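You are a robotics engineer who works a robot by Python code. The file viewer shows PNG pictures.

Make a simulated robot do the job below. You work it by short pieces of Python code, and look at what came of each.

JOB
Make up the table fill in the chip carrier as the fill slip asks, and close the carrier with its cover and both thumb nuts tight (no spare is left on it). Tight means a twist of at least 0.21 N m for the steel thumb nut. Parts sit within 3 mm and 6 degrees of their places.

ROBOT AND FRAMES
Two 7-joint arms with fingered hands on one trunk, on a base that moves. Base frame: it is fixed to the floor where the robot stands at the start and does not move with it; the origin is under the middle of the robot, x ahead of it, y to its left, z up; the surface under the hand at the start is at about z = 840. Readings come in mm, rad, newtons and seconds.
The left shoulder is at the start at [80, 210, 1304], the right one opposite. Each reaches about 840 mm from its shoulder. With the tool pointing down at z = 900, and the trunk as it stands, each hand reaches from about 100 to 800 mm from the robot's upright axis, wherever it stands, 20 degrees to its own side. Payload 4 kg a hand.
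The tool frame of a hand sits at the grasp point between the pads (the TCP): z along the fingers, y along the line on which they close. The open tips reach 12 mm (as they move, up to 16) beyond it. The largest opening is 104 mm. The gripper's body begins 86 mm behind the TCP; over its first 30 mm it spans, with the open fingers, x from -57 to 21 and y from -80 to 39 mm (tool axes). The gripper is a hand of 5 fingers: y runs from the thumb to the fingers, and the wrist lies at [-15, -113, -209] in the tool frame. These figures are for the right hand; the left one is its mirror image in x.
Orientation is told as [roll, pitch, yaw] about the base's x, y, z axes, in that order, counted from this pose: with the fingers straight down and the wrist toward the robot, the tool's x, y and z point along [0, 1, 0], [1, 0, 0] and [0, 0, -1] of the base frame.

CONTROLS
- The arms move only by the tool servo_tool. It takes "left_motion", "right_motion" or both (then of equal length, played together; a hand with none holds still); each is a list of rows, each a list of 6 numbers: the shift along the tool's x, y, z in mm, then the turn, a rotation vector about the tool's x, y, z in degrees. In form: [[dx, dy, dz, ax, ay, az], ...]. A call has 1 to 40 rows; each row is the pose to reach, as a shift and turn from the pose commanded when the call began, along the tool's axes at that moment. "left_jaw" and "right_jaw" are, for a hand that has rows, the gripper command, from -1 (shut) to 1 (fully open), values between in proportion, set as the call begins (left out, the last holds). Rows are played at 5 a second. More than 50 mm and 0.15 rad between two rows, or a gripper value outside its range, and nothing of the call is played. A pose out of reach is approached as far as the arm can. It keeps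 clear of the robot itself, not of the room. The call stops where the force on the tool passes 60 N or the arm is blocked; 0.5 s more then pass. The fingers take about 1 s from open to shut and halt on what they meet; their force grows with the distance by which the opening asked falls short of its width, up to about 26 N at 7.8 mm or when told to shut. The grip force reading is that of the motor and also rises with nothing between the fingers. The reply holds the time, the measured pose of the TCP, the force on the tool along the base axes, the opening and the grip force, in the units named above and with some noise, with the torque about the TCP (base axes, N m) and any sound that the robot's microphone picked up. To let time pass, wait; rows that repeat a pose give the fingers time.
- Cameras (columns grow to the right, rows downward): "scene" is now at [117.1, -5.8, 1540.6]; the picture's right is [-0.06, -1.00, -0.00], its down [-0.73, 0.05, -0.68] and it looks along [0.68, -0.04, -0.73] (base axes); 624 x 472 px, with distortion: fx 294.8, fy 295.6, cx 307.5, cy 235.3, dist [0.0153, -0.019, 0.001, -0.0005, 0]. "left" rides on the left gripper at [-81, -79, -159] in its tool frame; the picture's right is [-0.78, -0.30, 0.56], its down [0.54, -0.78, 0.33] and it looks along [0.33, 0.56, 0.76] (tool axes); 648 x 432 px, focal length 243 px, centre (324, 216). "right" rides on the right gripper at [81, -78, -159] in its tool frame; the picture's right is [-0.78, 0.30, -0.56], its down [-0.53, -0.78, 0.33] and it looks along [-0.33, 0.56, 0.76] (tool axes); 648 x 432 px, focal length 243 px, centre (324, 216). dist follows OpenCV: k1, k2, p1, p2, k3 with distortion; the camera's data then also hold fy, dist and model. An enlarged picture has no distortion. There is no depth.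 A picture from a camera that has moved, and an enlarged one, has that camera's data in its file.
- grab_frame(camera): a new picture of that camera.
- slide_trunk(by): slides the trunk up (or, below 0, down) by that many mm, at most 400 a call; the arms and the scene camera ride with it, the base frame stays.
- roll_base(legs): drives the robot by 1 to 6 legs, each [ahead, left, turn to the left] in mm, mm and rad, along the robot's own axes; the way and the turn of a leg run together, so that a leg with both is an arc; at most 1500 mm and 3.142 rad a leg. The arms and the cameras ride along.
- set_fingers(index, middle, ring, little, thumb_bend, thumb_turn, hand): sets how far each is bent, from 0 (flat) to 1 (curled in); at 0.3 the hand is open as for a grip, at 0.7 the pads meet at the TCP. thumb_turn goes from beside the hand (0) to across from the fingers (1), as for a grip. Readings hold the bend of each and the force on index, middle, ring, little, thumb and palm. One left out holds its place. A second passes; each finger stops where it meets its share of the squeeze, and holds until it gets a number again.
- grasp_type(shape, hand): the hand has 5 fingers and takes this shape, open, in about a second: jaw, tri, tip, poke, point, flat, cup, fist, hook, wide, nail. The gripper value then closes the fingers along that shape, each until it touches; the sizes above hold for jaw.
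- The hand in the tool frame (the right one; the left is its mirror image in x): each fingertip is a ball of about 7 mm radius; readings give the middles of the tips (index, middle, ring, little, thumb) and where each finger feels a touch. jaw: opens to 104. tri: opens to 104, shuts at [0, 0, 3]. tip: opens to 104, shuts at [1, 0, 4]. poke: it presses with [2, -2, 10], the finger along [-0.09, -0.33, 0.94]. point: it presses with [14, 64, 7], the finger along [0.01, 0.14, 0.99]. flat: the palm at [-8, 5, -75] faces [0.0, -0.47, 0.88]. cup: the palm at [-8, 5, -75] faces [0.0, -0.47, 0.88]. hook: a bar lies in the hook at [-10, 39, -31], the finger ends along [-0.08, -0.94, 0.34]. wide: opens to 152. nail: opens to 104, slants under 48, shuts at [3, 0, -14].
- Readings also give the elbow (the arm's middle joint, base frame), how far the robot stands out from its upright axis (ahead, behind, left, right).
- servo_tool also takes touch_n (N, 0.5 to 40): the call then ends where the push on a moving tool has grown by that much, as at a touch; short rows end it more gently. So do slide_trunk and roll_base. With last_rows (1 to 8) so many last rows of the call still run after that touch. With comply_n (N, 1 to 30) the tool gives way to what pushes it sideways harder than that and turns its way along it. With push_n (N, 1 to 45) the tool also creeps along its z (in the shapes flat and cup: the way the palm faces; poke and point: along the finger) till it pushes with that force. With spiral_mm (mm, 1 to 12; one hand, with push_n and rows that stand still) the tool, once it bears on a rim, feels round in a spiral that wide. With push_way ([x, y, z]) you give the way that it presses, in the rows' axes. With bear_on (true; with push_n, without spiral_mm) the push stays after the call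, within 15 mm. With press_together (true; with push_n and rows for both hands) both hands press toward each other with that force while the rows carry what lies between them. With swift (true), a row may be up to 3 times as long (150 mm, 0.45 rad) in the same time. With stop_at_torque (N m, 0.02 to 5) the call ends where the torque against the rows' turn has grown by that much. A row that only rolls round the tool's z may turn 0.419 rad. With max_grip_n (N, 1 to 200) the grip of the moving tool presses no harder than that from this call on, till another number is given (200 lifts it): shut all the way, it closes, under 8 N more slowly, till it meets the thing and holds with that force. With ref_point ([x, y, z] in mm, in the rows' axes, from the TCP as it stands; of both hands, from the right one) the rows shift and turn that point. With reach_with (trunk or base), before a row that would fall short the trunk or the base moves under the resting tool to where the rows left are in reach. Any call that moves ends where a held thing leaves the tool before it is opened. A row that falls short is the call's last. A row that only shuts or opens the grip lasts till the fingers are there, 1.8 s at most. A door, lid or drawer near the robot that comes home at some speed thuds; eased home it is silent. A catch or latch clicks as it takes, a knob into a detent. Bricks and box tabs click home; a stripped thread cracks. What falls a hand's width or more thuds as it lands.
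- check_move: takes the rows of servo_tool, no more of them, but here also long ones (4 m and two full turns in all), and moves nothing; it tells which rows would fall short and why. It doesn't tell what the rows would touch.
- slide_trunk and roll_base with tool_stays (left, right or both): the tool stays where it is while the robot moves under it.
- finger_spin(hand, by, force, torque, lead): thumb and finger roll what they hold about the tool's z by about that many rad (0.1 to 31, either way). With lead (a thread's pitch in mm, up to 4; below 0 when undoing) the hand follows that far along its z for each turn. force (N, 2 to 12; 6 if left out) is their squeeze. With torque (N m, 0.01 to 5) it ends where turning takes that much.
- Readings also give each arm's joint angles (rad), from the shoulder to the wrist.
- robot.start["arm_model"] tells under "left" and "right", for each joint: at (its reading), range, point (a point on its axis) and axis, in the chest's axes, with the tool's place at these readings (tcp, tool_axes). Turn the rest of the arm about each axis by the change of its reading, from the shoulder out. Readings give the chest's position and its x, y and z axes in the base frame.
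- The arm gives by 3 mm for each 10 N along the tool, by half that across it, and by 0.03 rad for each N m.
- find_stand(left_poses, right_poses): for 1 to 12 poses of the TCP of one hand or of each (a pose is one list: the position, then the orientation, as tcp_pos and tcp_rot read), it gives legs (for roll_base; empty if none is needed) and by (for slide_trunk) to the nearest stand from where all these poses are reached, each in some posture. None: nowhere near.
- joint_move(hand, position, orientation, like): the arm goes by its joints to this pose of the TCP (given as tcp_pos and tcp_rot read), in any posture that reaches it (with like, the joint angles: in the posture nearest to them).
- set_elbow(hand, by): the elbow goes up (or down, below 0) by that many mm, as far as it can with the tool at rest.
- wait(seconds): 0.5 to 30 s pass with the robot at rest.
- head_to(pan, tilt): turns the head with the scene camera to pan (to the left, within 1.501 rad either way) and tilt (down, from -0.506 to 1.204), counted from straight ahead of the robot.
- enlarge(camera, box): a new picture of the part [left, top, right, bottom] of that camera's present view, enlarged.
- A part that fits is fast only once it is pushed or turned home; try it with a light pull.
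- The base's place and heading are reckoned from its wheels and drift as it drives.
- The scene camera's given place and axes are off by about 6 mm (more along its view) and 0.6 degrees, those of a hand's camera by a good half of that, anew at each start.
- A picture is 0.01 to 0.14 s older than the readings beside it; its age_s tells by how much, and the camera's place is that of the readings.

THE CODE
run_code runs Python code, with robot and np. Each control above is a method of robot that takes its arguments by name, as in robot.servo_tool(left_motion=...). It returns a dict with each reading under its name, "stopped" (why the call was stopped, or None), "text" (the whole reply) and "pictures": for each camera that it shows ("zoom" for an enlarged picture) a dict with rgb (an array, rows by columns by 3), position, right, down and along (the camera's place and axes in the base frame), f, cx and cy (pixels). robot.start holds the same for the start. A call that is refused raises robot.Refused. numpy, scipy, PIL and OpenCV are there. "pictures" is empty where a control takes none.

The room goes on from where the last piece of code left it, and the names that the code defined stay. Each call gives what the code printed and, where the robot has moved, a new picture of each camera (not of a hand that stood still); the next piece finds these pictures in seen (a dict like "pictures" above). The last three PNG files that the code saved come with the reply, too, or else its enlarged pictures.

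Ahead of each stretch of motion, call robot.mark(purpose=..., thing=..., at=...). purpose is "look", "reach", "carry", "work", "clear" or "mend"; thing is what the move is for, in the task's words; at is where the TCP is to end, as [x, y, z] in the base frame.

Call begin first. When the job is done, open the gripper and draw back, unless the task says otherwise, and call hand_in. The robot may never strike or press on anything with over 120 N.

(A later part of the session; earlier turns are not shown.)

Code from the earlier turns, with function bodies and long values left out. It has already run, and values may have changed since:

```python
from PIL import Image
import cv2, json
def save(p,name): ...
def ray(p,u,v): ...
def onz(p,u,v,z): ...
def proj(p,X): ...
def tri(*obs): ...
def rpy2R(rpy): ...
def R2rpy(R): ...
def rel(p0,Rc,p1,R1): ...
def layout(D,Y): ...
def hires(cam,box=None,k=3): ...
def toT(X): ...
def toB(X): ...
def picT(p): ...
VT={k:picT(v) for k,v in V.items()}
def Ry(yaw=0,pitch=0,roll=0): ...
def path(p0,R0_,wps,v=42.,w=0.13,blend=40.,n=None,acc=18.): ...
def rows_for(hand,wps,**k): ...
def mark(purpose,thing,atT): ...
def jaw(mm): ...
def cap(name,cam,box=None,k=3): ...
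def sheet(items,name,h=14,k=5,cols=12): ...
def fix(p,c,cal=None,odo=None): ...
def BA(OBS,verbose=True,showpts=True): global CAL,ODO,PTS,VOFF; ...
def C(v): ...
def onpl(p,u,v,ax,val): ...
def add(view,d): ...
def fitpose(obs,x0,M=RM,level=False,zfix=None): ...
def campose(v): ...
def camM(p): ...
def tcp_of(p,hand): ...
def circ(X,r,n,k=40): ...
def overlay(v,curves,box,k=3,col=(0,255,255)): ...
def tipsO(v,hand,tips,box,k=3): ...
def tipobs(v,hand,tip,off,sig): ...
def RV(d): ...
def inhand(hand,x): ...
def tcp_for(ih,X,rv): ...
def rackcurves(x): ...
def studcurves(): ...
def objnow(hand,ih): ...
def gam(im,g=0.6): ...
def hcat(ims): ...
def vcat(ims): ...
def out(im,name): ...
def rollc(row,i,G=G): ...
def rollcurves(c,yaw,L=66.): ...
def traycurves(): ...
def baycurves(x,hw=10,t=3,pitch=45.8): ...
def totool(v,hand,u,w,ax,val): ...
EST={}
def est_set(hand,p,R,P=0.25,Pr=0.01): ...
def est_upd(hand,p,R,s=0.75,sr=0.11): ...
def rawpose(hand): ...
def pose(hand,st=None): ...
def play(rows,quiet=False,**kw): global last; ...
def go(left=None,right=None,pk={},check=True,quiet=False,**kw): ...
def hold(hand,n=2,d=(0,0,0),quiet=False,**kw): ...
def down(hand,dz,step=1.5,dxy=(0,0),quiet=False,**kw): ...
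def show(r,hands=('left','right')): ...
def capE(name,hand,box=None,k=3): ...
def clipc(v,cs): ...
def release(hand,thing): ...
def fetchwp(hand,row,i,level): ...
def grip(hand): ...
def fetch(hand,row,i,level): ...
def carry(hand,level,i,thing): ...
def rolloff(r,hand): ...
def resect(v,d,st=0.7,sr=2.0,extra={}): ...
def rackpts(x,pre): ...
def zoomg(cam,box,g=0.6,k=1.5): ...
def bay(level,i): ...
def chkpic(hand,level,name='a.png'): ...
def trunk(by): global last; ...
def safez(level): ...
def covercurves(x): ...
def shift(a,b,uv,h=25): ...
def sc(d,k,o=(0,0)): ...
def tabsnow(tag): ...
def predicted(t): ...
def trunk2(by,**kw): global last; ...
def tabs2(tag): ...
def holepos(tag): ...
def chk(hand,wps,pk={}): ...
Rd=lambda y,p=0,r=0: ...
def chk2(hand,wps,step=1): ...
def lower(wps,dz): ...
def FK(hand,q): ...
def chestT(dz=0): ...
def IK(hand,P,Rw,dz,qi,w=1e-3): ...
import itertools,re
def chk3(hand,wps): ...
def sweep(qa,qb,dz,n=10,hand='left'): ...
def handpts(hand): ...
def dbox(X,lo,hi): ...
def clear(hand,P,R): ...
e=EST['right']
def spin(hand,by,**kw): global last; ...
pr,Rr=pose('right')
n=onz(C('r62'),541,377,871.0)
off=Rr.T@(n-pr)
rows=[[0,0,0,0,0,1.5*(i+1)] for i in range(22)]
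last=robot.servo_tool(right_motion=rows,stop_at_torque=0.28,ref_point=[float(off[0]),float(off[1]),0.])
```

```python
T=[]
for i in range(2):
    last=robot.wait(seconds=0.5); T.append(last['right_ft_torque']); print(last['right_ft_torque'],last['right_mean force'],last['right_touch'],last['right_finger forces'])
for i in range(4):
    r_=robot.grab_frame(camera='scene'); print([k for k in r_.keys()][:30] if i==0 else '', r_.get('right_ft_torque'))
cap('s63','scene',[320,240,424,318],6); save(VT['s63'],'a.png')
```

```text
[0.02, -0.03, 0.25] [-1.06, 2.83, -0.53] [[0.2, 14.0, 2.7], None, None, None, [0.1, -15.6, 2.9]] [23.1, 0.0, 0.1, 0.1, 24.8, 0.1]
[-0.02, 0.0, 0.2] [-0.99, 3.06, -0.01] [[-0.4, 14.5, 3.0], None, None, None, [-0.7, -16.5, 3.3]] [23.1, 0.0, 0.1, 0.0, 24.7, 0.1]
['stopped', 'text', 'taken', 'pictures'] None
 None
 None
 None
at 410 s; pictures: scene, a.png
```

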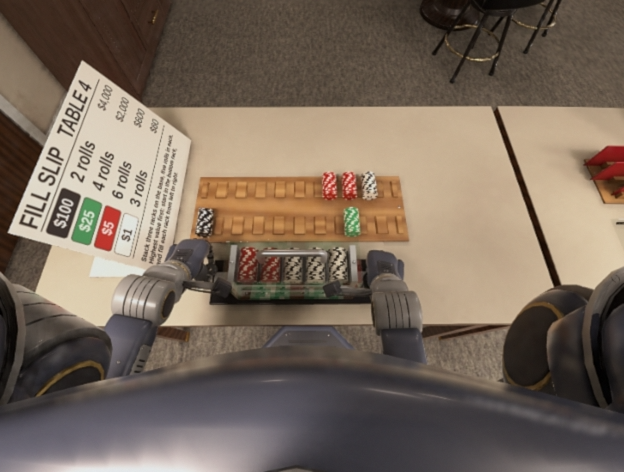

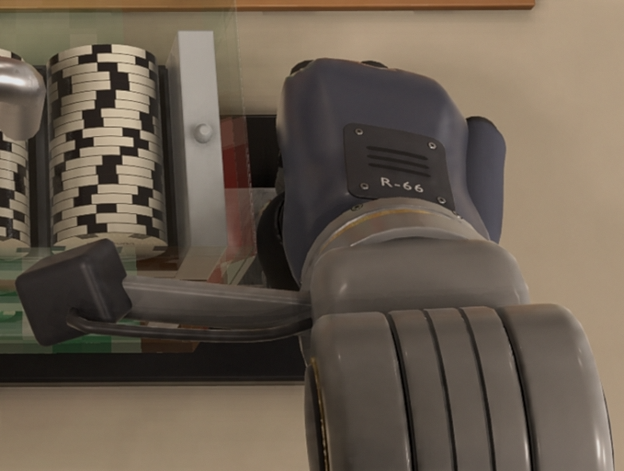

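```python
SR=np.array([274.3,-146.4,871.2])
mark('work','right thumb nut',SR)
hold('right',1,right_jaw=jaw(37),quiet=True)
Rw=Rd(17); P=SR-Rw@[-0.6,-1.2,0]
go(right=[(P,Rw)],pk=dict(w=0.14,acc=30))
capE('r64','right',[270,230,360,300],6)
hold('right',3,right_jaw=-1,max_grip_n=26)
capE('r65','right',[270,230,360,300],6)
m0=last['right_ft_torque'][2]
last=robot.servo_tool(right_motion=[[0,0,0,0,0,2.0*(i+1)] for i in range(6)],stop_at_torque=max(0.1,0.34-m0),ref_point=[-0.6,-1.2,0.])
show(last,['right']); est_set('right',*pose('right',last),P=0.6,Pr=0.02)
capE('r66','right',[270,230,360,300],6)
out(hcat([cv2.resize(VT[v]['rgb'],None,fx=1.2,fy=1.2) for v in ('r64','r65','r66')]),'a.png')
```

```text
t=413.4 
  right T [ 275.4 -147.6  871.4] rpy [ 0.06 -0.11 16.73] F [0.2, -0.4, -0.5] M [0.03, -0.03, 0.02] open 38.4 ff [0.0, 0.1, 0.0, 0.1, 0.0] elb [-128. -233. 1106.]
t=415.3 
  right T [ 273.2 -147.6  872.1] rpy [ 0.06 -0.11 16.73] F [-0.9, -0.5, -0.2] M [-0.02, -0.01, 0.0] open 23.1 ff [22.5, 0.1, 0.0, 24.0, 0.0] elb [-128. -237. 1106.]
   touch [[-0.3, 15.1, 3.1], None, None, None, [0.4, -13.4, 3.0]]
  > right_mean force: [-0.52, -0.2, 0.1]
t=416.8 
  right T [ 274.1 -146.4  869.9] rpy [0.11 0.   5.1 ] F [-2.6, 1.9, 0.1] M [0.01, 0.0, 0.18] open 22.6 ff [25.7, 0.0, 0.0, 25.9, 0.1] elb [-135. -198. 1112.]
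   touch [[1.5, 15.0, 3.7], None, None, None, [-2.9, -13.6, 3.3]]
at 417 s; pictures: scene, right
```

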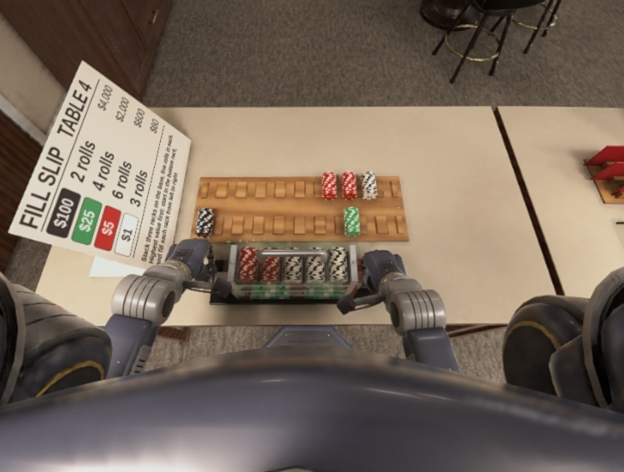

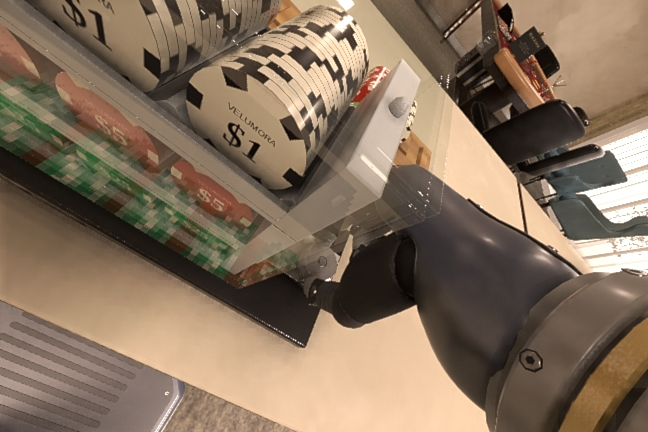

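```python
def unwrap(v,c,r0=11,r1=16.5,z=None):
    # top view of the plane of the nut's top
    k=14; xs=np.arange(-20,20,1/k); X,Y=np.meshgrid(-xs,-xs,indexing='ij')
    Pw=np.c_[c[0]+X.ravel(),c[1]+Y.ravel(),np.full(X.size,c[2])]
    uv=proj(C(v),Pw).astype(np.float32).reshape(len(xs),len(xs),2)
    return cv2.remap(VT[v]['rgb'],uv[...,0],uv[...,1],cv2.INTER_CUBIC)
c=np.array([273.8,-147,871.0])
Image.fromarray(vcat([hcat([unwrap(v,c) for v in ('r62','r64')]),hcat([unwrap(v,c) for v in ('r65','r66')])])).save('n1.png')
print(last['right_fingertips'])
```

```text
[[2.3, 18.1, 4.1], [-9.3, -3.3, -59.0], [-26.2, -5.4, -66.6], [-37.2, -5.8, -70.4], [-3.1, -18.7, 3.3]]
at 417 s; pictures: n1.png
```

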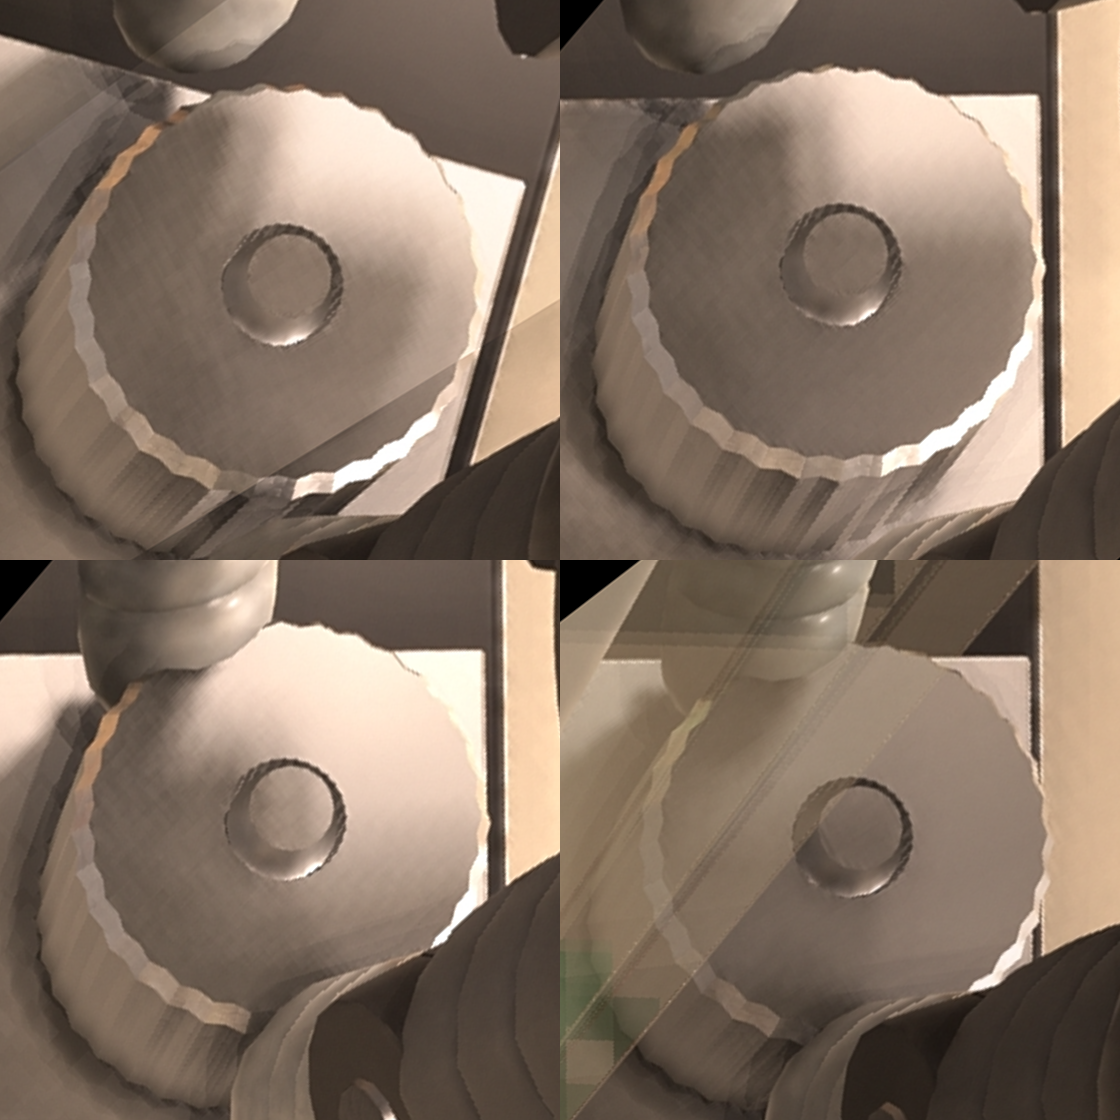

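```python
last=robot.servo_tool(right_motion=[[0,0,0,0,0,2.0*(i+1)] for i in range(10)],stop_at_torque=0.16,ref_point=[-0.6,-1.2,0.])
show(last,['right']); est_set('right',*pose('right',last),P=0.6,Pr=0.02); print(last['right_fingertips'],last['text'][-200:])
last=robot.wait(seconds=0.5); print(last['right_ft_torque'],last['right_mean force'],last['right_touch'],last['right_fingertips'])
```

```text
t=419.1 STOP: stopped in row 8 (right hand): the torque grew by the amount asked; the commanded pose is now the measured one
  right T [ 274.9 -141.3  871.2] rpy [ 0.63  0.   -7.73] F [-0.1, 4.2, 1.1] M [0.03, 0.03, 0.32] open 21.3 ff [26.9, 0.0, 0.0, 23.8, 0.0] elb [-137. -144. 1126.]
   touch [[-0.9, 15.4, 3.3], None, None, None, [-1.8, -13.6, 3.4]]
[[-0.2, 17.7, 3.4], [-9.3, -3.3, -59.0], [-26.2, -5.4, -66.6], [-37.2, -5.8, -70.4], [-1.1, -18.0, 2.9]] 07, -0.0001], [0.07, 0.9975, -0.0007], [0.0002, 0.0007, 1.0]]
head pan, tilt: [0.0, 1.15]
stopped in row 8 (right hand): the torque grew by the amount asked; the commanded pose is now the measured one
[0.02, 0.01, 0.05] [7.9, 5.68, -1.33] [[2.2, 8.5, -1.7], None, None, None, None] [[1.1, 9.8, 0.9], [-9.1, -2.9, -58.3], [-26.2, -5.4, -66.6], [-37.2, -5.8, -70.4], [11.1, 9.8, -8.1]]
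at 420 s; pictures: scene, right, left
```

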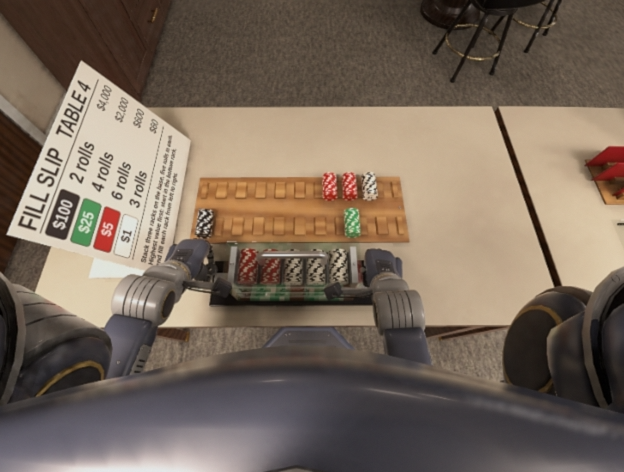

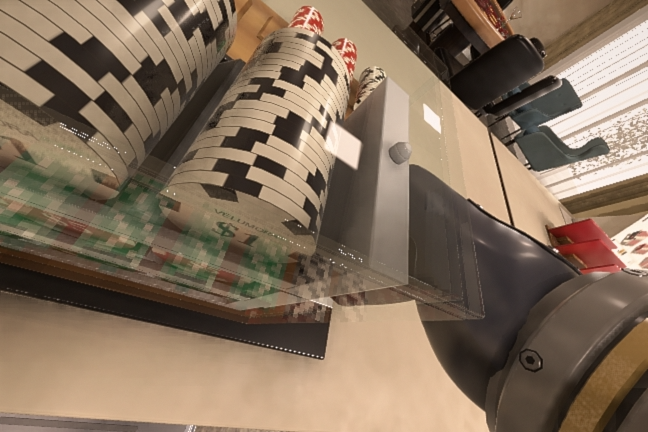

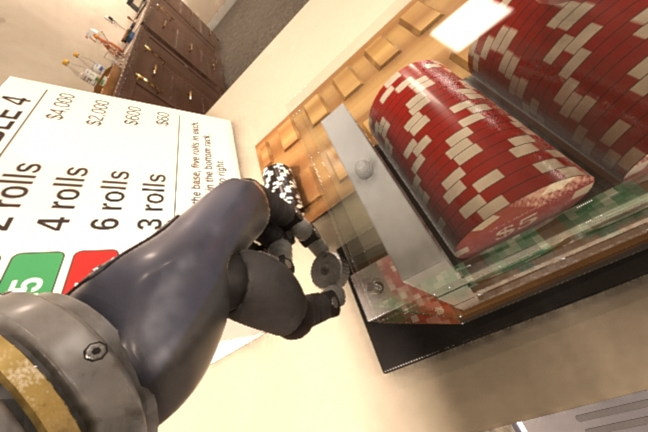

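```python
print(last['text'])
print(pose('left',last)[0],pose('right',last)[0])
cap('s67','scene',[195,235,425,320],5); save(VT['s67'],'n2.png')
```

```text
clock: 419.7
left_tcp_pos: [621.7, 235.4, 895.7]
left_tcp_rot: [0.002, 0.004, -0.071]
left_wrist_force: [0.1, 0.4, -0.9]
left_mean force: [-0.02, -0.04, -0.45]
left_ft_torque: [-0.04, -0.01, -0.01]
left_opening: 25.6
left_grip_force: 10.2
left_shape: tip
left_bend: [0.61, 1.0, 1.0, 1.0, 0.6, 1.0]
left_finger forces: [9.1, 0.0, 0.0, 0.0, 9.1, 0.0]
left_fingertips: [[-0.5, 19.0, 4.1], [8.4, -3.3, -59.1], [26.9, -3.8, -66.1], [36.6, -6.3, -70.2], [0.6, -19.3, 1.9]]
left_touch: [[-1.1, 14.9, 3.5], -, -, -, [0.3, -15.1, 3.5]]
left_joint angles: [-0.412, -0.737, 0.312, 2.197, 0.079, -0.852, 0.215]
left_elbow: [213.3, 327.3, 1111.8]
right_tcp_pos: [586.2, -126.7, 872.1]
right_tcp_rot: [0.013, -0.008, -0.209]
right_wrist_force: [12.1, 6.0, -3.2]
right_mean force: [7.9, 5.68, -1.33]
right_ft_torque: [0.02, 0.01, 0.05]
right_opening: 16.6
right_grip_force: 25.3
right_shape: tip
right_bend: [0.7, 1.0, 1.0, 1.0, 0.78, 0.98]
right_finger forces: [22.9, 0.0, 0.0, 0.0, 0.0, 0.0]
right_fingertips: [[1.1, 9.8, 0.9], [-9.1, -2.9, -58.3], [-26.2, -5.4, -66.6], [-37.2, -5.8, -70.4], [11.1, 9.8, -8.1]]
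right_touch: [[2.2, 8.5, -1.7], -, -, -, -]
right_joint angles: [0.342, -0.785, -0.417, 2.098, -0.429, -0.719, 0.236]
right_elbow: [169.5, -100.9, 1122.7]
trunk travel left (down, up): [-696.0, 144.0]
robot x, y, heading: [314.4, 32.5, -0.073]
stands out: [338.0, 270.0, 351.0, 291.0]
chest position: [319.0, 31.7, 1322.1]
chest axes: [[0.9976, -0.0696, -0.0035], [0.0696, 0.9976, -0.0014], [0.0035, 0.0011, 1.0]]
head pan, tilt: [0.0, 1.15]
[293.65 222.75 895.7 ] [ 282.11 -140.9   872.1 ]
at 422 s; pictures: n2.png
```

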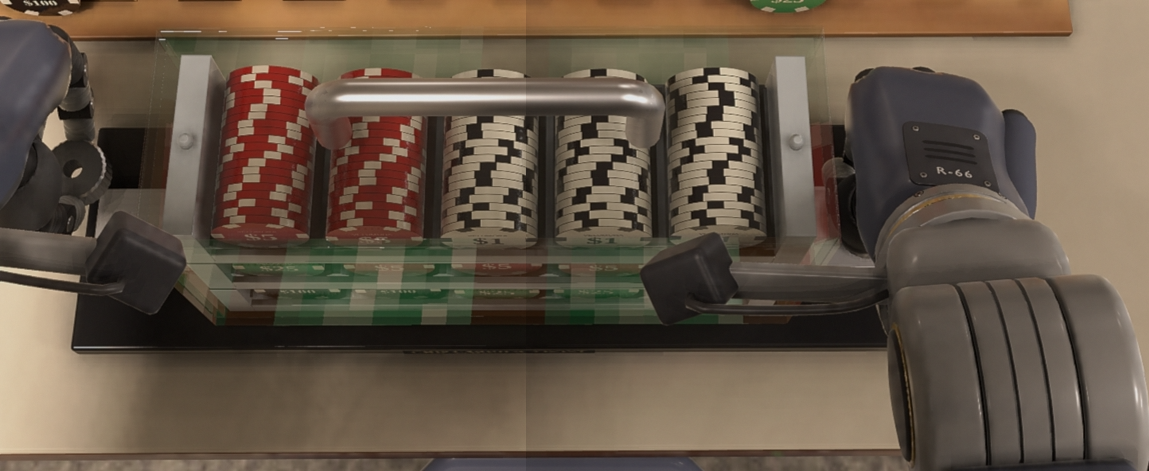

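```python
mark('clear','right thumb nut',[276,-160,895])
est_set('right',np.array([274.9,-141.3,871.2]),Rd(-7.7,0,0.6),P=1.0,Pr=0.05)
p0,R0_=EST['right']['p'].copy(),EST['right']['R'].copy()
rows=[[float(x) for x in rel(p0,R0_,a,b)] for a,b in [(p0+[0,-2,8],Rd(-7)),(p0+[0,-6,17],Rd(-2)),(p0+[0,-12,22],Rd(5)),(p0+[0,-17,24],Rd(11)),(p0+[0,-19,24],Rd(14))]]
play({'right':rows},right_jaw=jaw(44))
print(last['right_fingertips'],last['chest position'],last['robot x, y, heading'],pose('left',last)[0])
EST['right']['P']+=4; EST['left']['P']+=4
capE('r67','right',[230,215,380,345],6); save(VT['r67'],'n1.png')
cap('s68','scene',[195,235,425,320],5); save(VT['s68'],'n2.png')
```

```text
t=423.3 
  right T [ 274.2 -163.3  895.7] rpy [-0.11  0.11 13.46] F [0.2, 0.2, -0.1] M [0.02, -0.01, 0.01] open 42.1 ff [0.0, 0.0, 0.1, 0.1, 0.0] elb [-134. -225. 1109.]
[[-0.3, 28.2, 4.0], [-8.6, -3.9, -47.1], [-25.0, -6.9, -54.8], [-35.9, -8.3, -62.5], [0.3, -29.8, 3.3]] [313.0, 29.8, 1322.2] [314.0, 32.5, -0.073] [290.08 220.61 897.6 ]
at 423 s; pictures: scene, right, left, n1.png, n2.png
```

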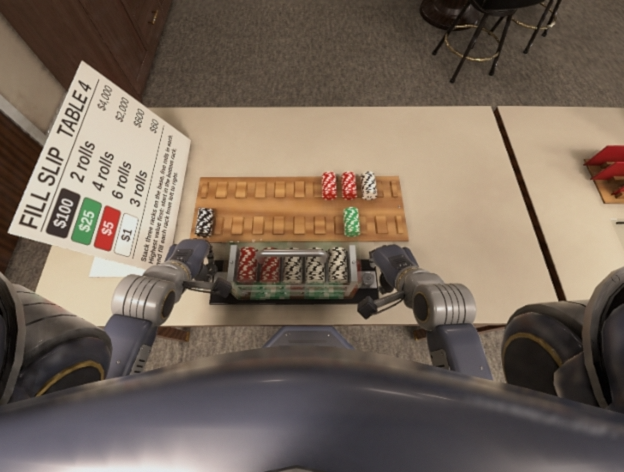

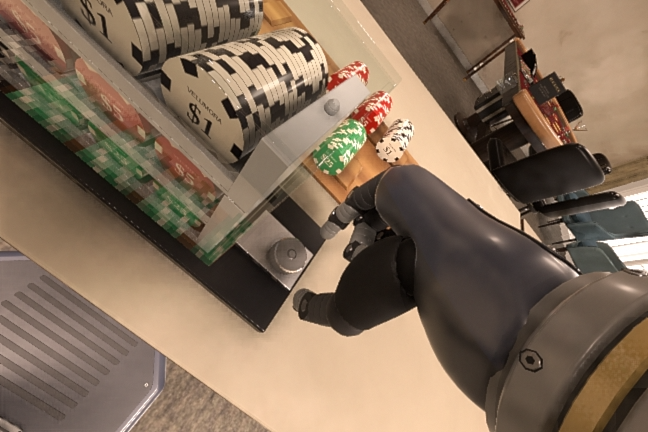

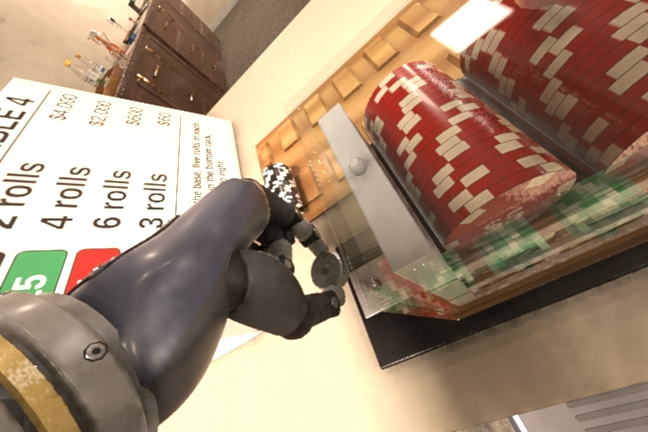

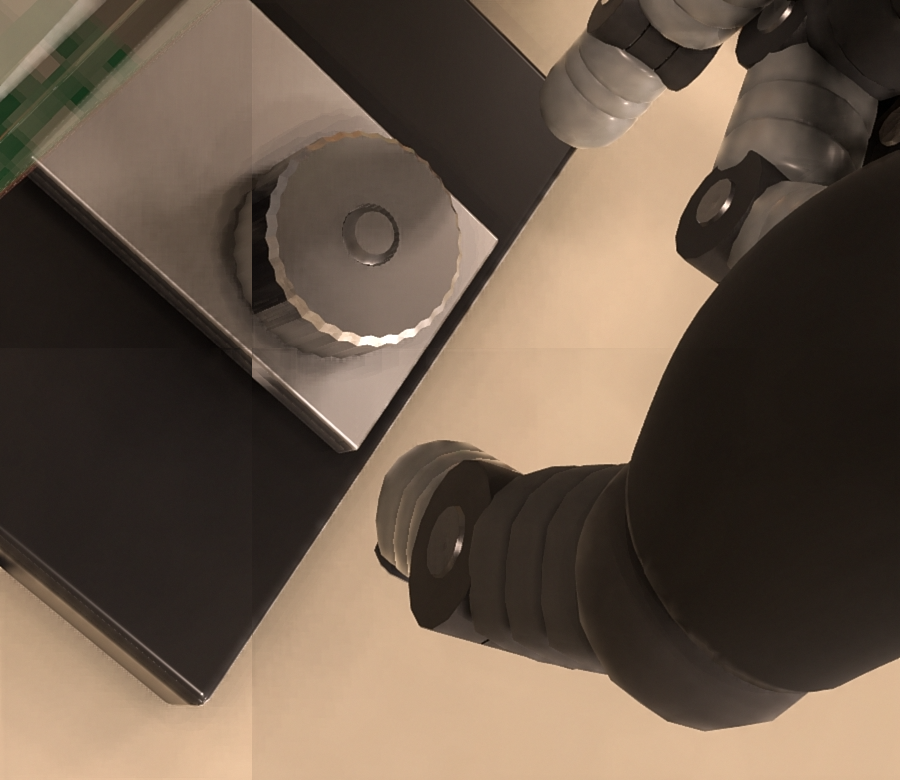

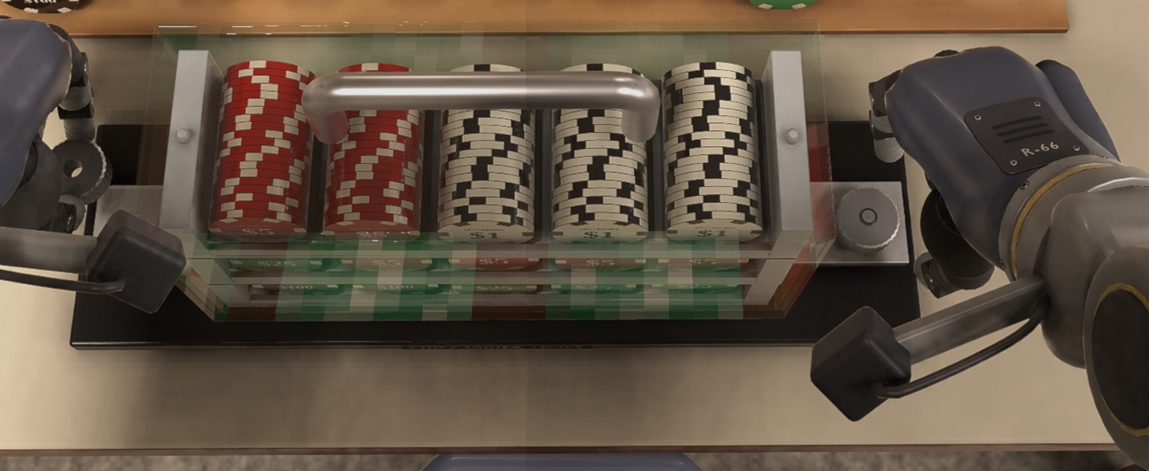

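```python
resect('r67',{'bNR':(203,700)})
print('nut top',tri((C('r67'),370,234),(C('s68'),867,215)),'tab corner',tri((C('r67'),355,449),(C('s68'),907,263)))
def unwrap2(v,px):
    c=onz(C(v),*px,871.0); return unwrap(v,c)
def polar(v,px):
    c=onz(C(v),*px,871.0); th=np.radians(np.arange(0,360,0.25)); rr=np.arange(12.5,16.5,0.04)
    X=c[0]+np.outer(rr,np.cos(th)); Y=c[1]+np.outer(rr,np.sin(th))
    uv=proj(C(v),np.c_[X.ravel(),Y.ravel(),np.full(X.size,871.0)]).astype(np.float32).reshape(*X.shape,2)
    return cv2.remap(VT[v]['rgb'],uv[...,0],uv[...,1],cv2.INTER_CUBIC)
u=lambda v,P: tuple(proj(C(v),np.array([P]))[0])
c64=np.array([273.8+(280-264)/14,-147-(840-560-280)/14,871]); c66=np.array([273.8+(280-(837-560))/14,-147-(853-560-280)/14,871])
Image.fromarray(vcat([polar('r64',u('r64',c64)),polar('r66',u('r66',c66)),polar('r67',(370,234))])).save('n1.png')
capE('l68','left',[268,200,458,350],6)
pl,Rl=pose('left'); sl=onz(C('l68'),600,505,871.7); nl=onz(C('l68'),344,417,pl[2]-0.1)
print('stud',sl,'tcp',pl,np.degrees(R2rpy(Rl)),'nut off',Rl.T@(nl-pl))
out(overlay('l68',[circ(sl,3,[0,0,1]),circ(nl,15,[0,0,1]),circ(nl,4.25,[0,0,1]),circ(nl-[0,0,12.3],15,[0,0,1])],np.array([220,270,740,600]),2.5),'n2.png')
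```

```text
r67 off [ 0.03 -0.31  0.15  0.57  0.1   0.09] res [ 0.  -0.1]
nut top (array([ 274.9, -146.6,  870.1]), [0.2, 0.2]) tab corner (array([ 253.5, -164.6,  864.2]), [0.0, 0.0])
stud [272.75 202.32 871.7 ] tcp [290.26 221.57 897.38] [0.13 0.   0.15] nut off [-1.09 -0.34  0.1 ]
at 423 s; pictures: n1.png, n2.png
```

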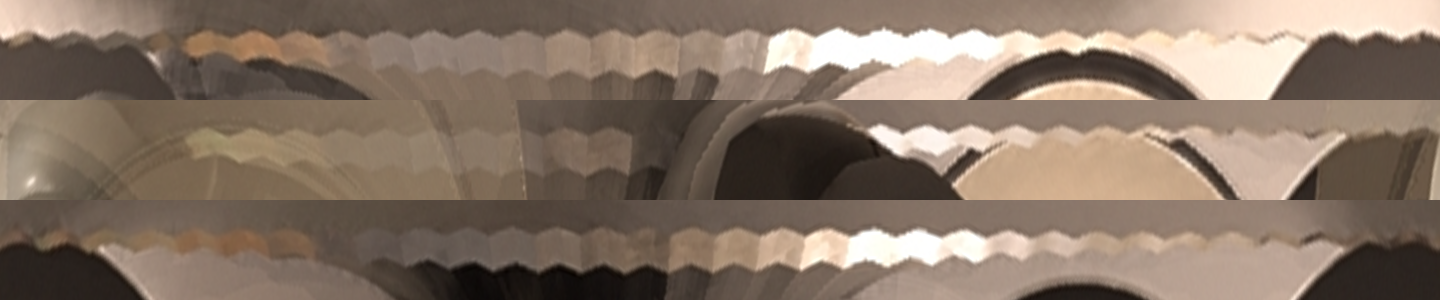

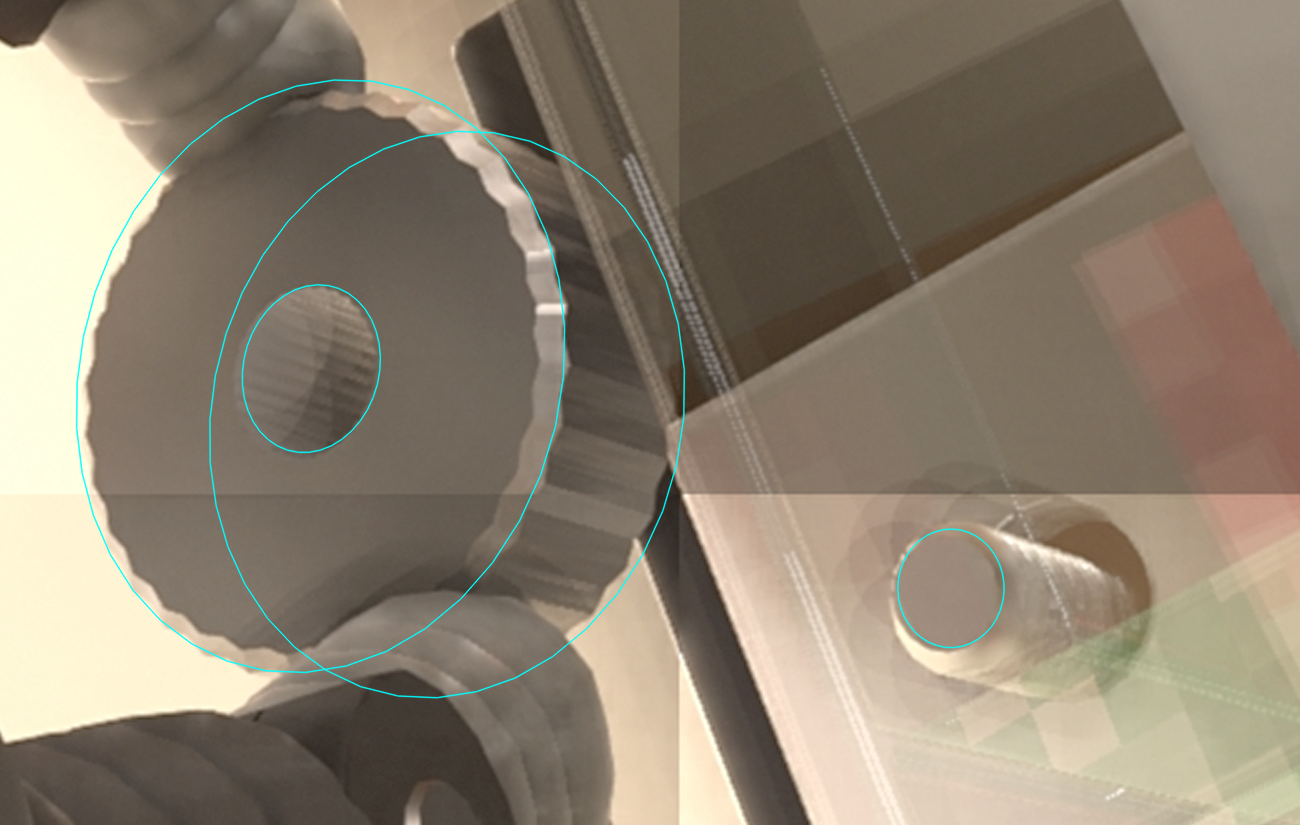

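```python
mark('carry','left thumb nut',[272.9,203.4,875.5])
go(left=[([274,204.5,893],Rd(0),6),([272.9,203.4,887],Rd(0))],pk=dict(v=9,acc=5))
pl=pose('left')[0]; print(pl)
down('left',15,step=1.25,dxy=tuple(np.clip(np.array([272.9,203.4])-pl[:2],-1,1)),touch_n=2.5)
print(pose('left')[0])
capE('l69','left',[268,200,418,350],6); save(VT['l69'],'n1.png')
```

```text
t=424.5 
  left T [273.3 202.  887. ] rpy [ 0.06  0.   -0.17] F [0.3, 0.2, -0.2] M [-0.01, 0.01, 0.01] open 25.6 ff [9.1, 0.1, 0.0, 9.0, 0.0] elb [-132.  279. 1120.]
   touch [[-0.5, 13.7, 4.0], None, None, None, [-0.3, -14.5, 3.3]]
[273.17 203.02 887.59]
t=427.3 STOP: stopped in row 12 (left hand): the force on the tool changed by as much as was asked; the commanded pose now l
  left T [273.4 203.8 875.9] rpy [ 0.11  0.06 -0.17] F [-0.1, -0.3, 0.7] M [-0.01, -0.03, -0.04] open 26.2 ff [9.5, 0.1, 0.0, 9.1, 0.0] elb [-129.  279. 1123.]
   touch [[-1.5, 13.3, 4.2], None, None, None, [0.0, -14.2, 2.6]]
[272.95 203.37 874.8 ]
at 427 s; pictures: scene, left, n1.png
```

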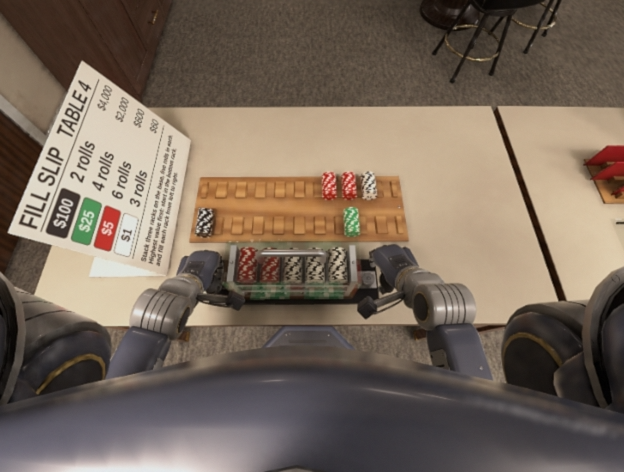

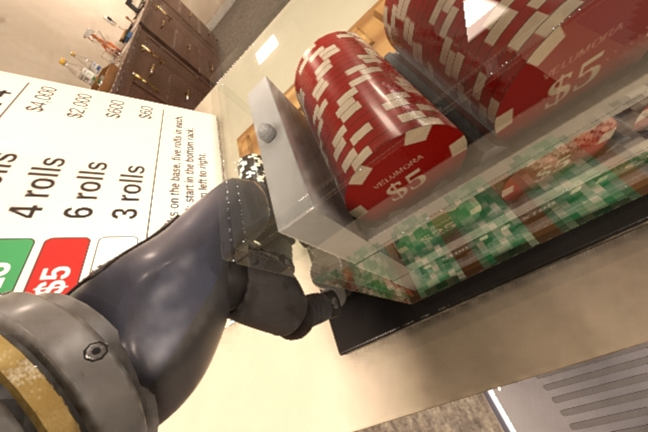

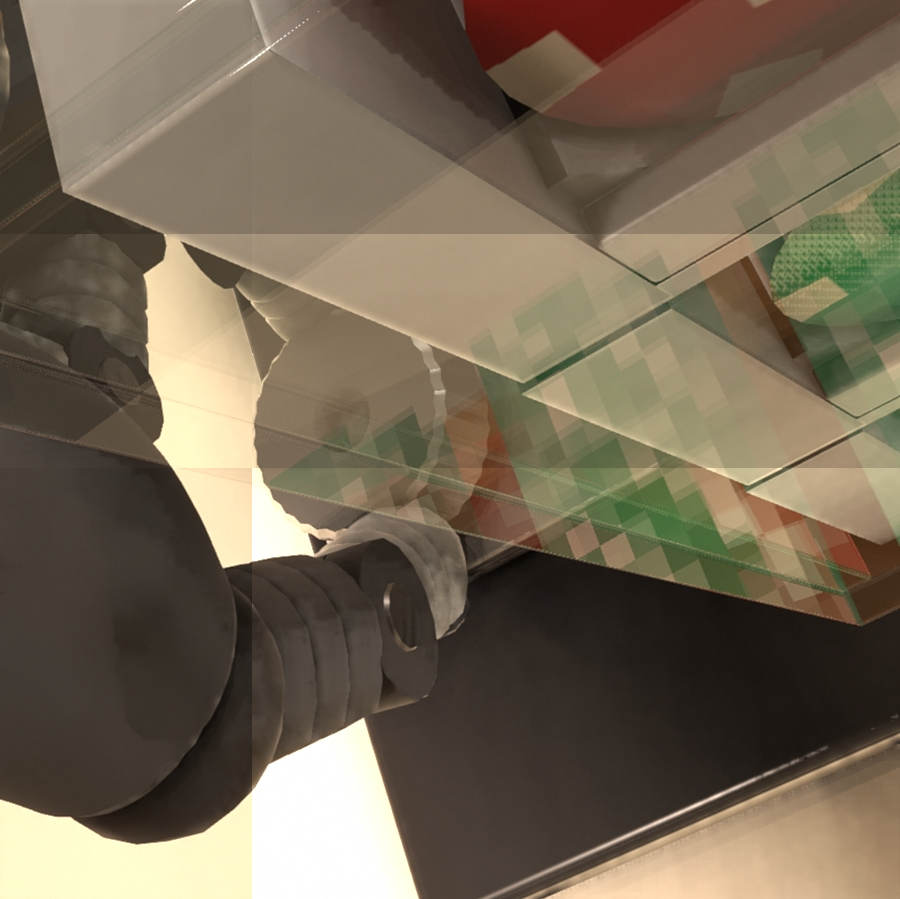

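```python
mark('work','left thumb nut',[272.9,203.4,871])
spin('left',18.8,force=6,lead=1.25)
capE('l70','left',[268,200,418,350],6); save(VT['l70'],'n1.png')
cap('s70','scene',[190,240,294,318],6); save(VT['s70'],'n2.png')
print(pose('left')[0])
```

```text
head pan, tilt: [0.0, 1.15]
fingers rolled: 18.745
strokes: 30
t=486.6 
  left T [273.6 203.8 872.4] rpy [ 0.06 -0.06 -0.57] F [0.7, -0.2, 0.1] M [0.02, -0.01, 0.03] open 35.4 ff [0.1, 0.0, 0.0, 0.0, 0.0] elb [-129.  279. 1123.]
  > fingers rolled: 18.745
  > strokes: 30
[[-1.4, 22.7, 4.0], [9.8, -3.1, -50.8], [25.2, -5.6, -59.3], [36.6, -6.7, -64.2], [0.4, -25.1, 2.1]]
[273.12 203.47 871.89]
at 487 s; pictures: scene, left, n1.png, n2.png
```

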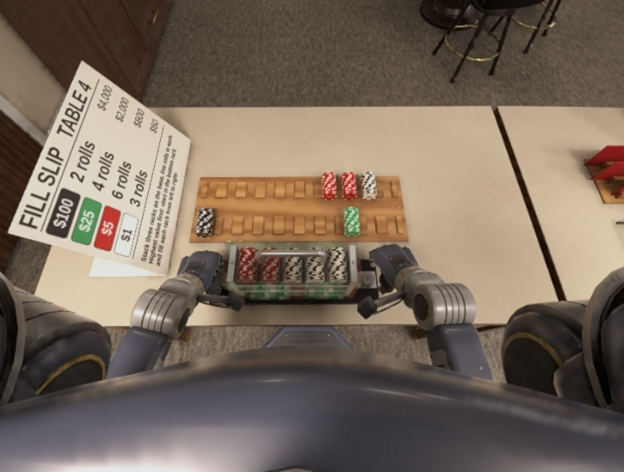

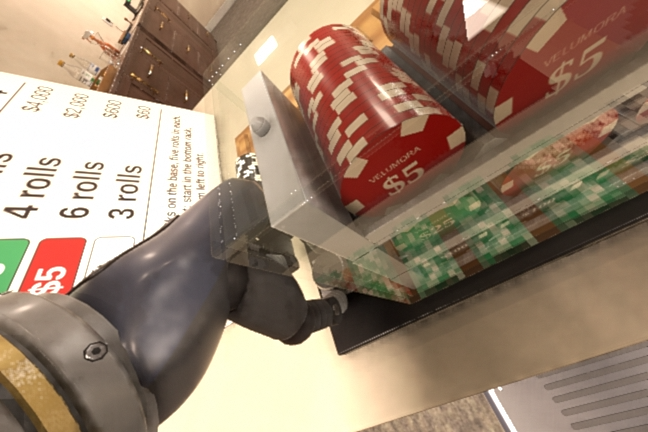

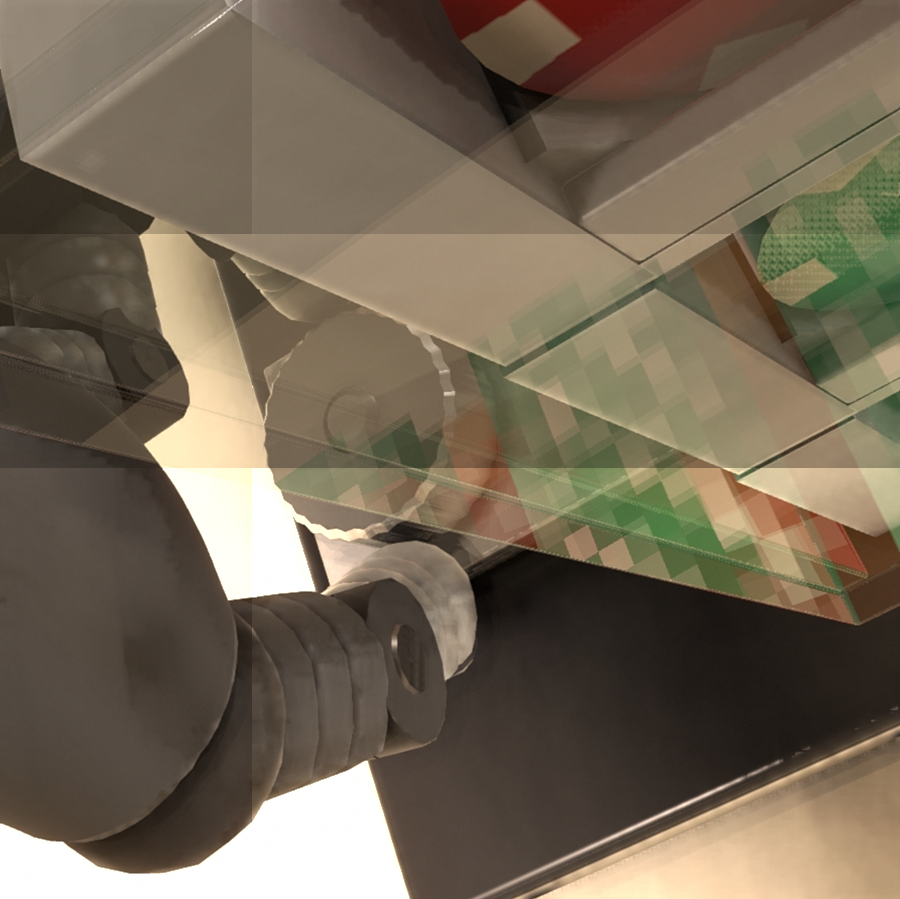

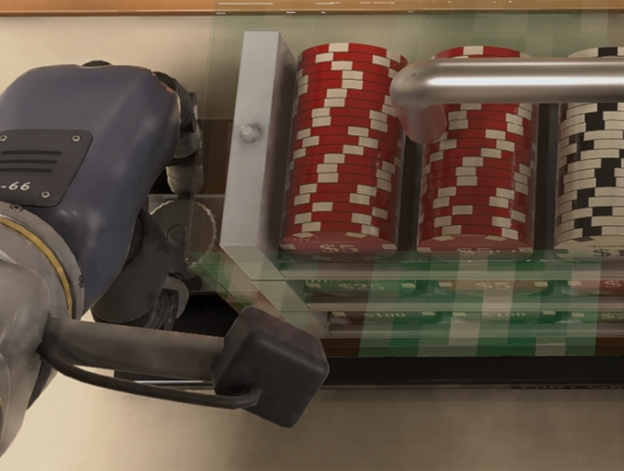

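```python
for z in (872,871,870,869): print(z,onz(C('l70'),352,420,z).round(2), onz(C('r62'),541,377,z).round(2) if False else '')
for z in (876,875,874): print(z,onz(C('l69'),341,419,z).round(2))
g=lambda im: cv2.resize(np.clip((im.astype(float)-im.mean())*4+128,0,255).astype(np.uint8),None,fx=5,fy=5,interpolation=cv2.INTER_CUBIC)
Image.fromarray(hcat([g(VT['l70']['rgb'][360:480,290:410]),g(VT['r66']['rgb'][130:250,240:360])])).save('n1.png')
```

```text
872 [271.76 201.31 872.  ] 
871 [272.22 201.84 871.  ] 
870 [272.68 202.37 870.  ] 
869 [273.14 202.9  869.  ] 
876 [271.97 202.08 876.  ]
875 [272.44 202.62 875.  ]
874 [272.9  203.16 874.  ]
at 487 s; pictures: n1.png
```

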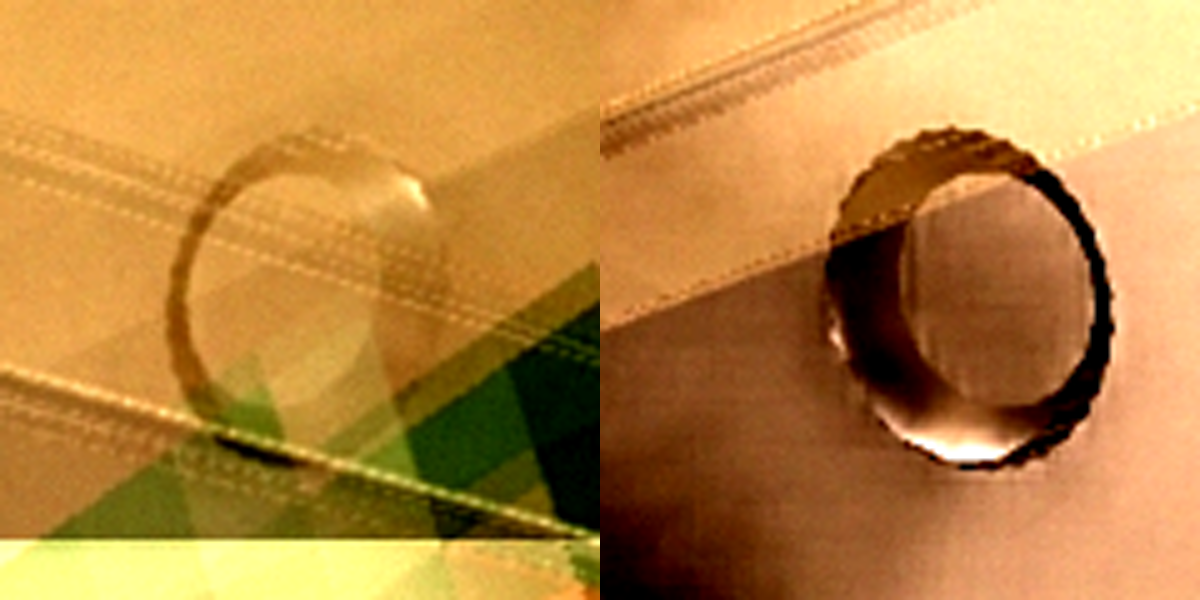

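```python
spin('left',3.0,force=8,lead=1.25)
capE('l71','left',[268,200,418,350],6)
Image.fromarray(hcat([g(VT['l70']['rgb'][360:480,290:410]),g(VT['l71']['rgb'][360:480,290:410])])).save('n1.png')
print(pose('left')[0])
```

```text
head pan, tilt: [0.0, 1.15]
fingers rolled: 2.967
strokes: 8
t=505.6 
  left T [273.5 203.6 875.8] rpy [ 0.06 -0.06 -0.57] F [-0.2, -0.1, 0.0] M [-0.02, -0.02, -0.02] open 33.2 ff [0.0, 0.0, 0.0, 0.1, 0.0] elb [-132.  280. 1123.]
  > left_mean force: [0.6, -0.03, 0.06]
  > fingers rolled: 2.967
  > strokes: 8
[[-0.6, 23.4, 3.7], [7.6, -3.7, -50.9], [25.2, -5.6, -59.3], [36.8, -5.8, -66.4], [0.3, -24.4, 3.2]]
[273.03 203.65 874.19]
at 506 s; pictures: scene, n1.png
```

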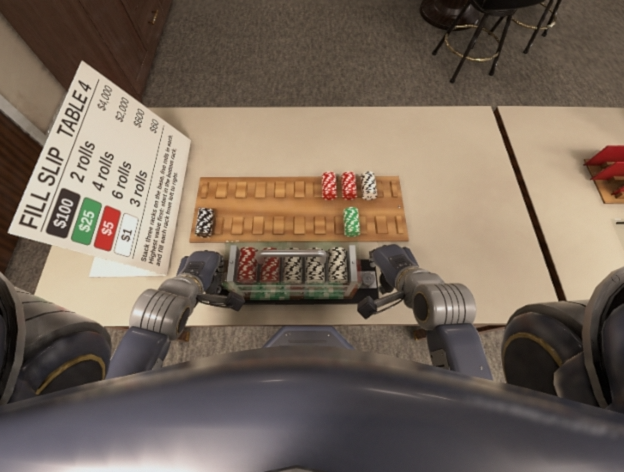

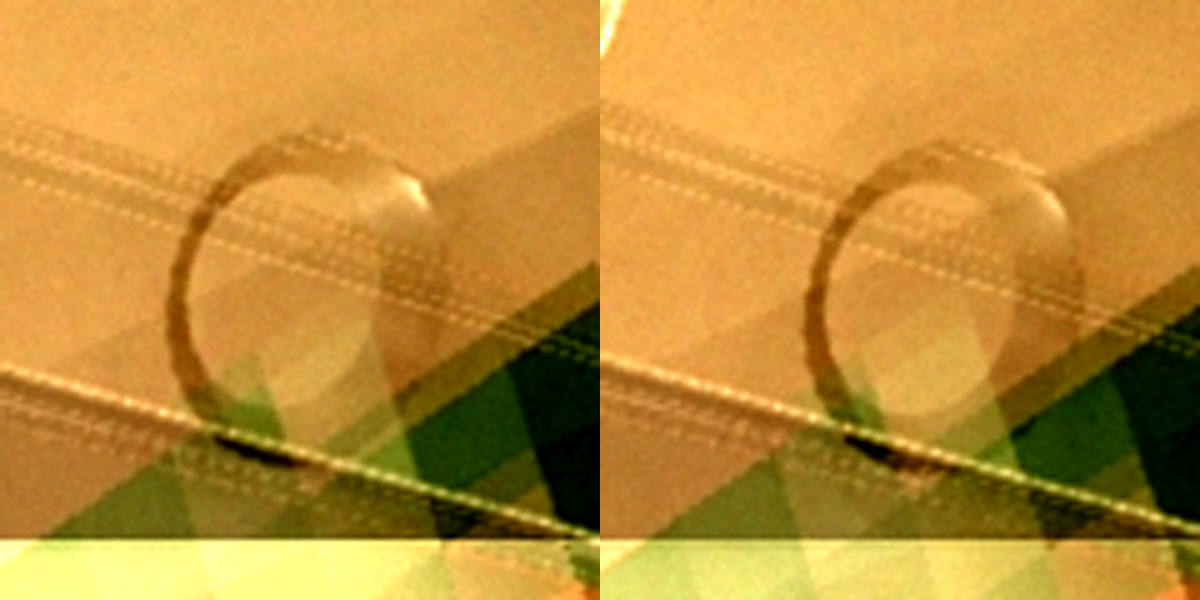

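```python
SL=np.array([272.7,202.5,870.2]); offL=np.array([-0.7,-0.3,0])
mark('work','left thumb nut',SL)
EST['left']['P']+=np.array([0,0,2]); pose('left')
Rw=Rd(15); go(left=[(SL-Rw@offL,Rw)],pk=dict(w=0.12,acc=30),left_jaw=jaw(38))
print(pose('left')[0])
hold('left',3,left_jaw=-1,max_grip_n=25)
m0=last['left_ft_torque'][2]
last=robot.servo_tool(left_motion=[[0,0,0,0,0,2.5*(i+1)] for i in range(12)],stop_at_torque=float(max(0.1,0.31-m0)),ref_point=[float(x) for x in offL])
st=last
hold('left',1,left_jaw=jaw(38),quiet=True)
show(st,['left']); print(st['left_fingertips']); show(last,['left'])
est_set('left',*pose('left',last),P=0.6,Pr=0.02)
capE('l72','left',[268,200,418,350],6); save(VT['l72'],'n1.png')
```

```text
t=506.8 
  left T [273.8 203.2 870.2] rpy [ 0.11 -0.11 15.18] F [1.0, 0.0, 0.3] M [0.0, -0.01, -0.02] open 36.0 ff [0.0, 0.0, 0.0, 0.1, 0.0] elb [-137.  222. 1112.]
[272.79 203.43 870.83]
t=508.3 
  left T [273.9 203.1 869.9] rpy [ 0.17 -0.06 14.9 ] F [1.4, -0.1, -0.7] M [-0.01, 0.01, -0.01] open 22.1 ff [22.9, 0.1, 0.0, 22.0, 0.0] elb [-139.  223. 1117.]
   touch [[0.0, 14.2, 3.0], None, None, None, [0.0, -15.9, 2.8]]
  > left_mean force: [0.43, 0.2, 0.15]
t=512.2 STOP: stopped in row 10 (left hand): the torque grew by the amount asked; the commanded pose is now the measured one
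  left T [273.5 203.4 870.9] rpy [-0.11 -0.11 -5.33] F [-0.8, 0.3, -0.7] M [0.05, -0.03, 0.33] open 22.1 ff [25.1, 0.0, 0.0, 25.9, 0.0] elb [-128.  302. 1125.]
   touch [[-1.0, 13.9, 3.7], None, None, None, [-0.8, -14.7, 2.4]]
[[-0.5, 17.9, 4.3], [8.7, -1.6, -59.0], [24.3, -4.2, -66.2], [36.3, -4.8, -70.1], [-1.5, -19.1, 2.6]]
t=513.7 
  left T [273.6 203.8 870.7] rpy [-0.11  0.   -5.96] F [-0.1, -1.0, 0.1] M [-0.01, 0.01, 0.0] open 38.6 ff [0.0, 0.0, 0.0, 0.0, 0.0] elb [-127.  302. 1126.]
  > left_mean force: [-0.31, -0.27, -0.12]
at 514 s; pictures: scene, left, n1.png
```

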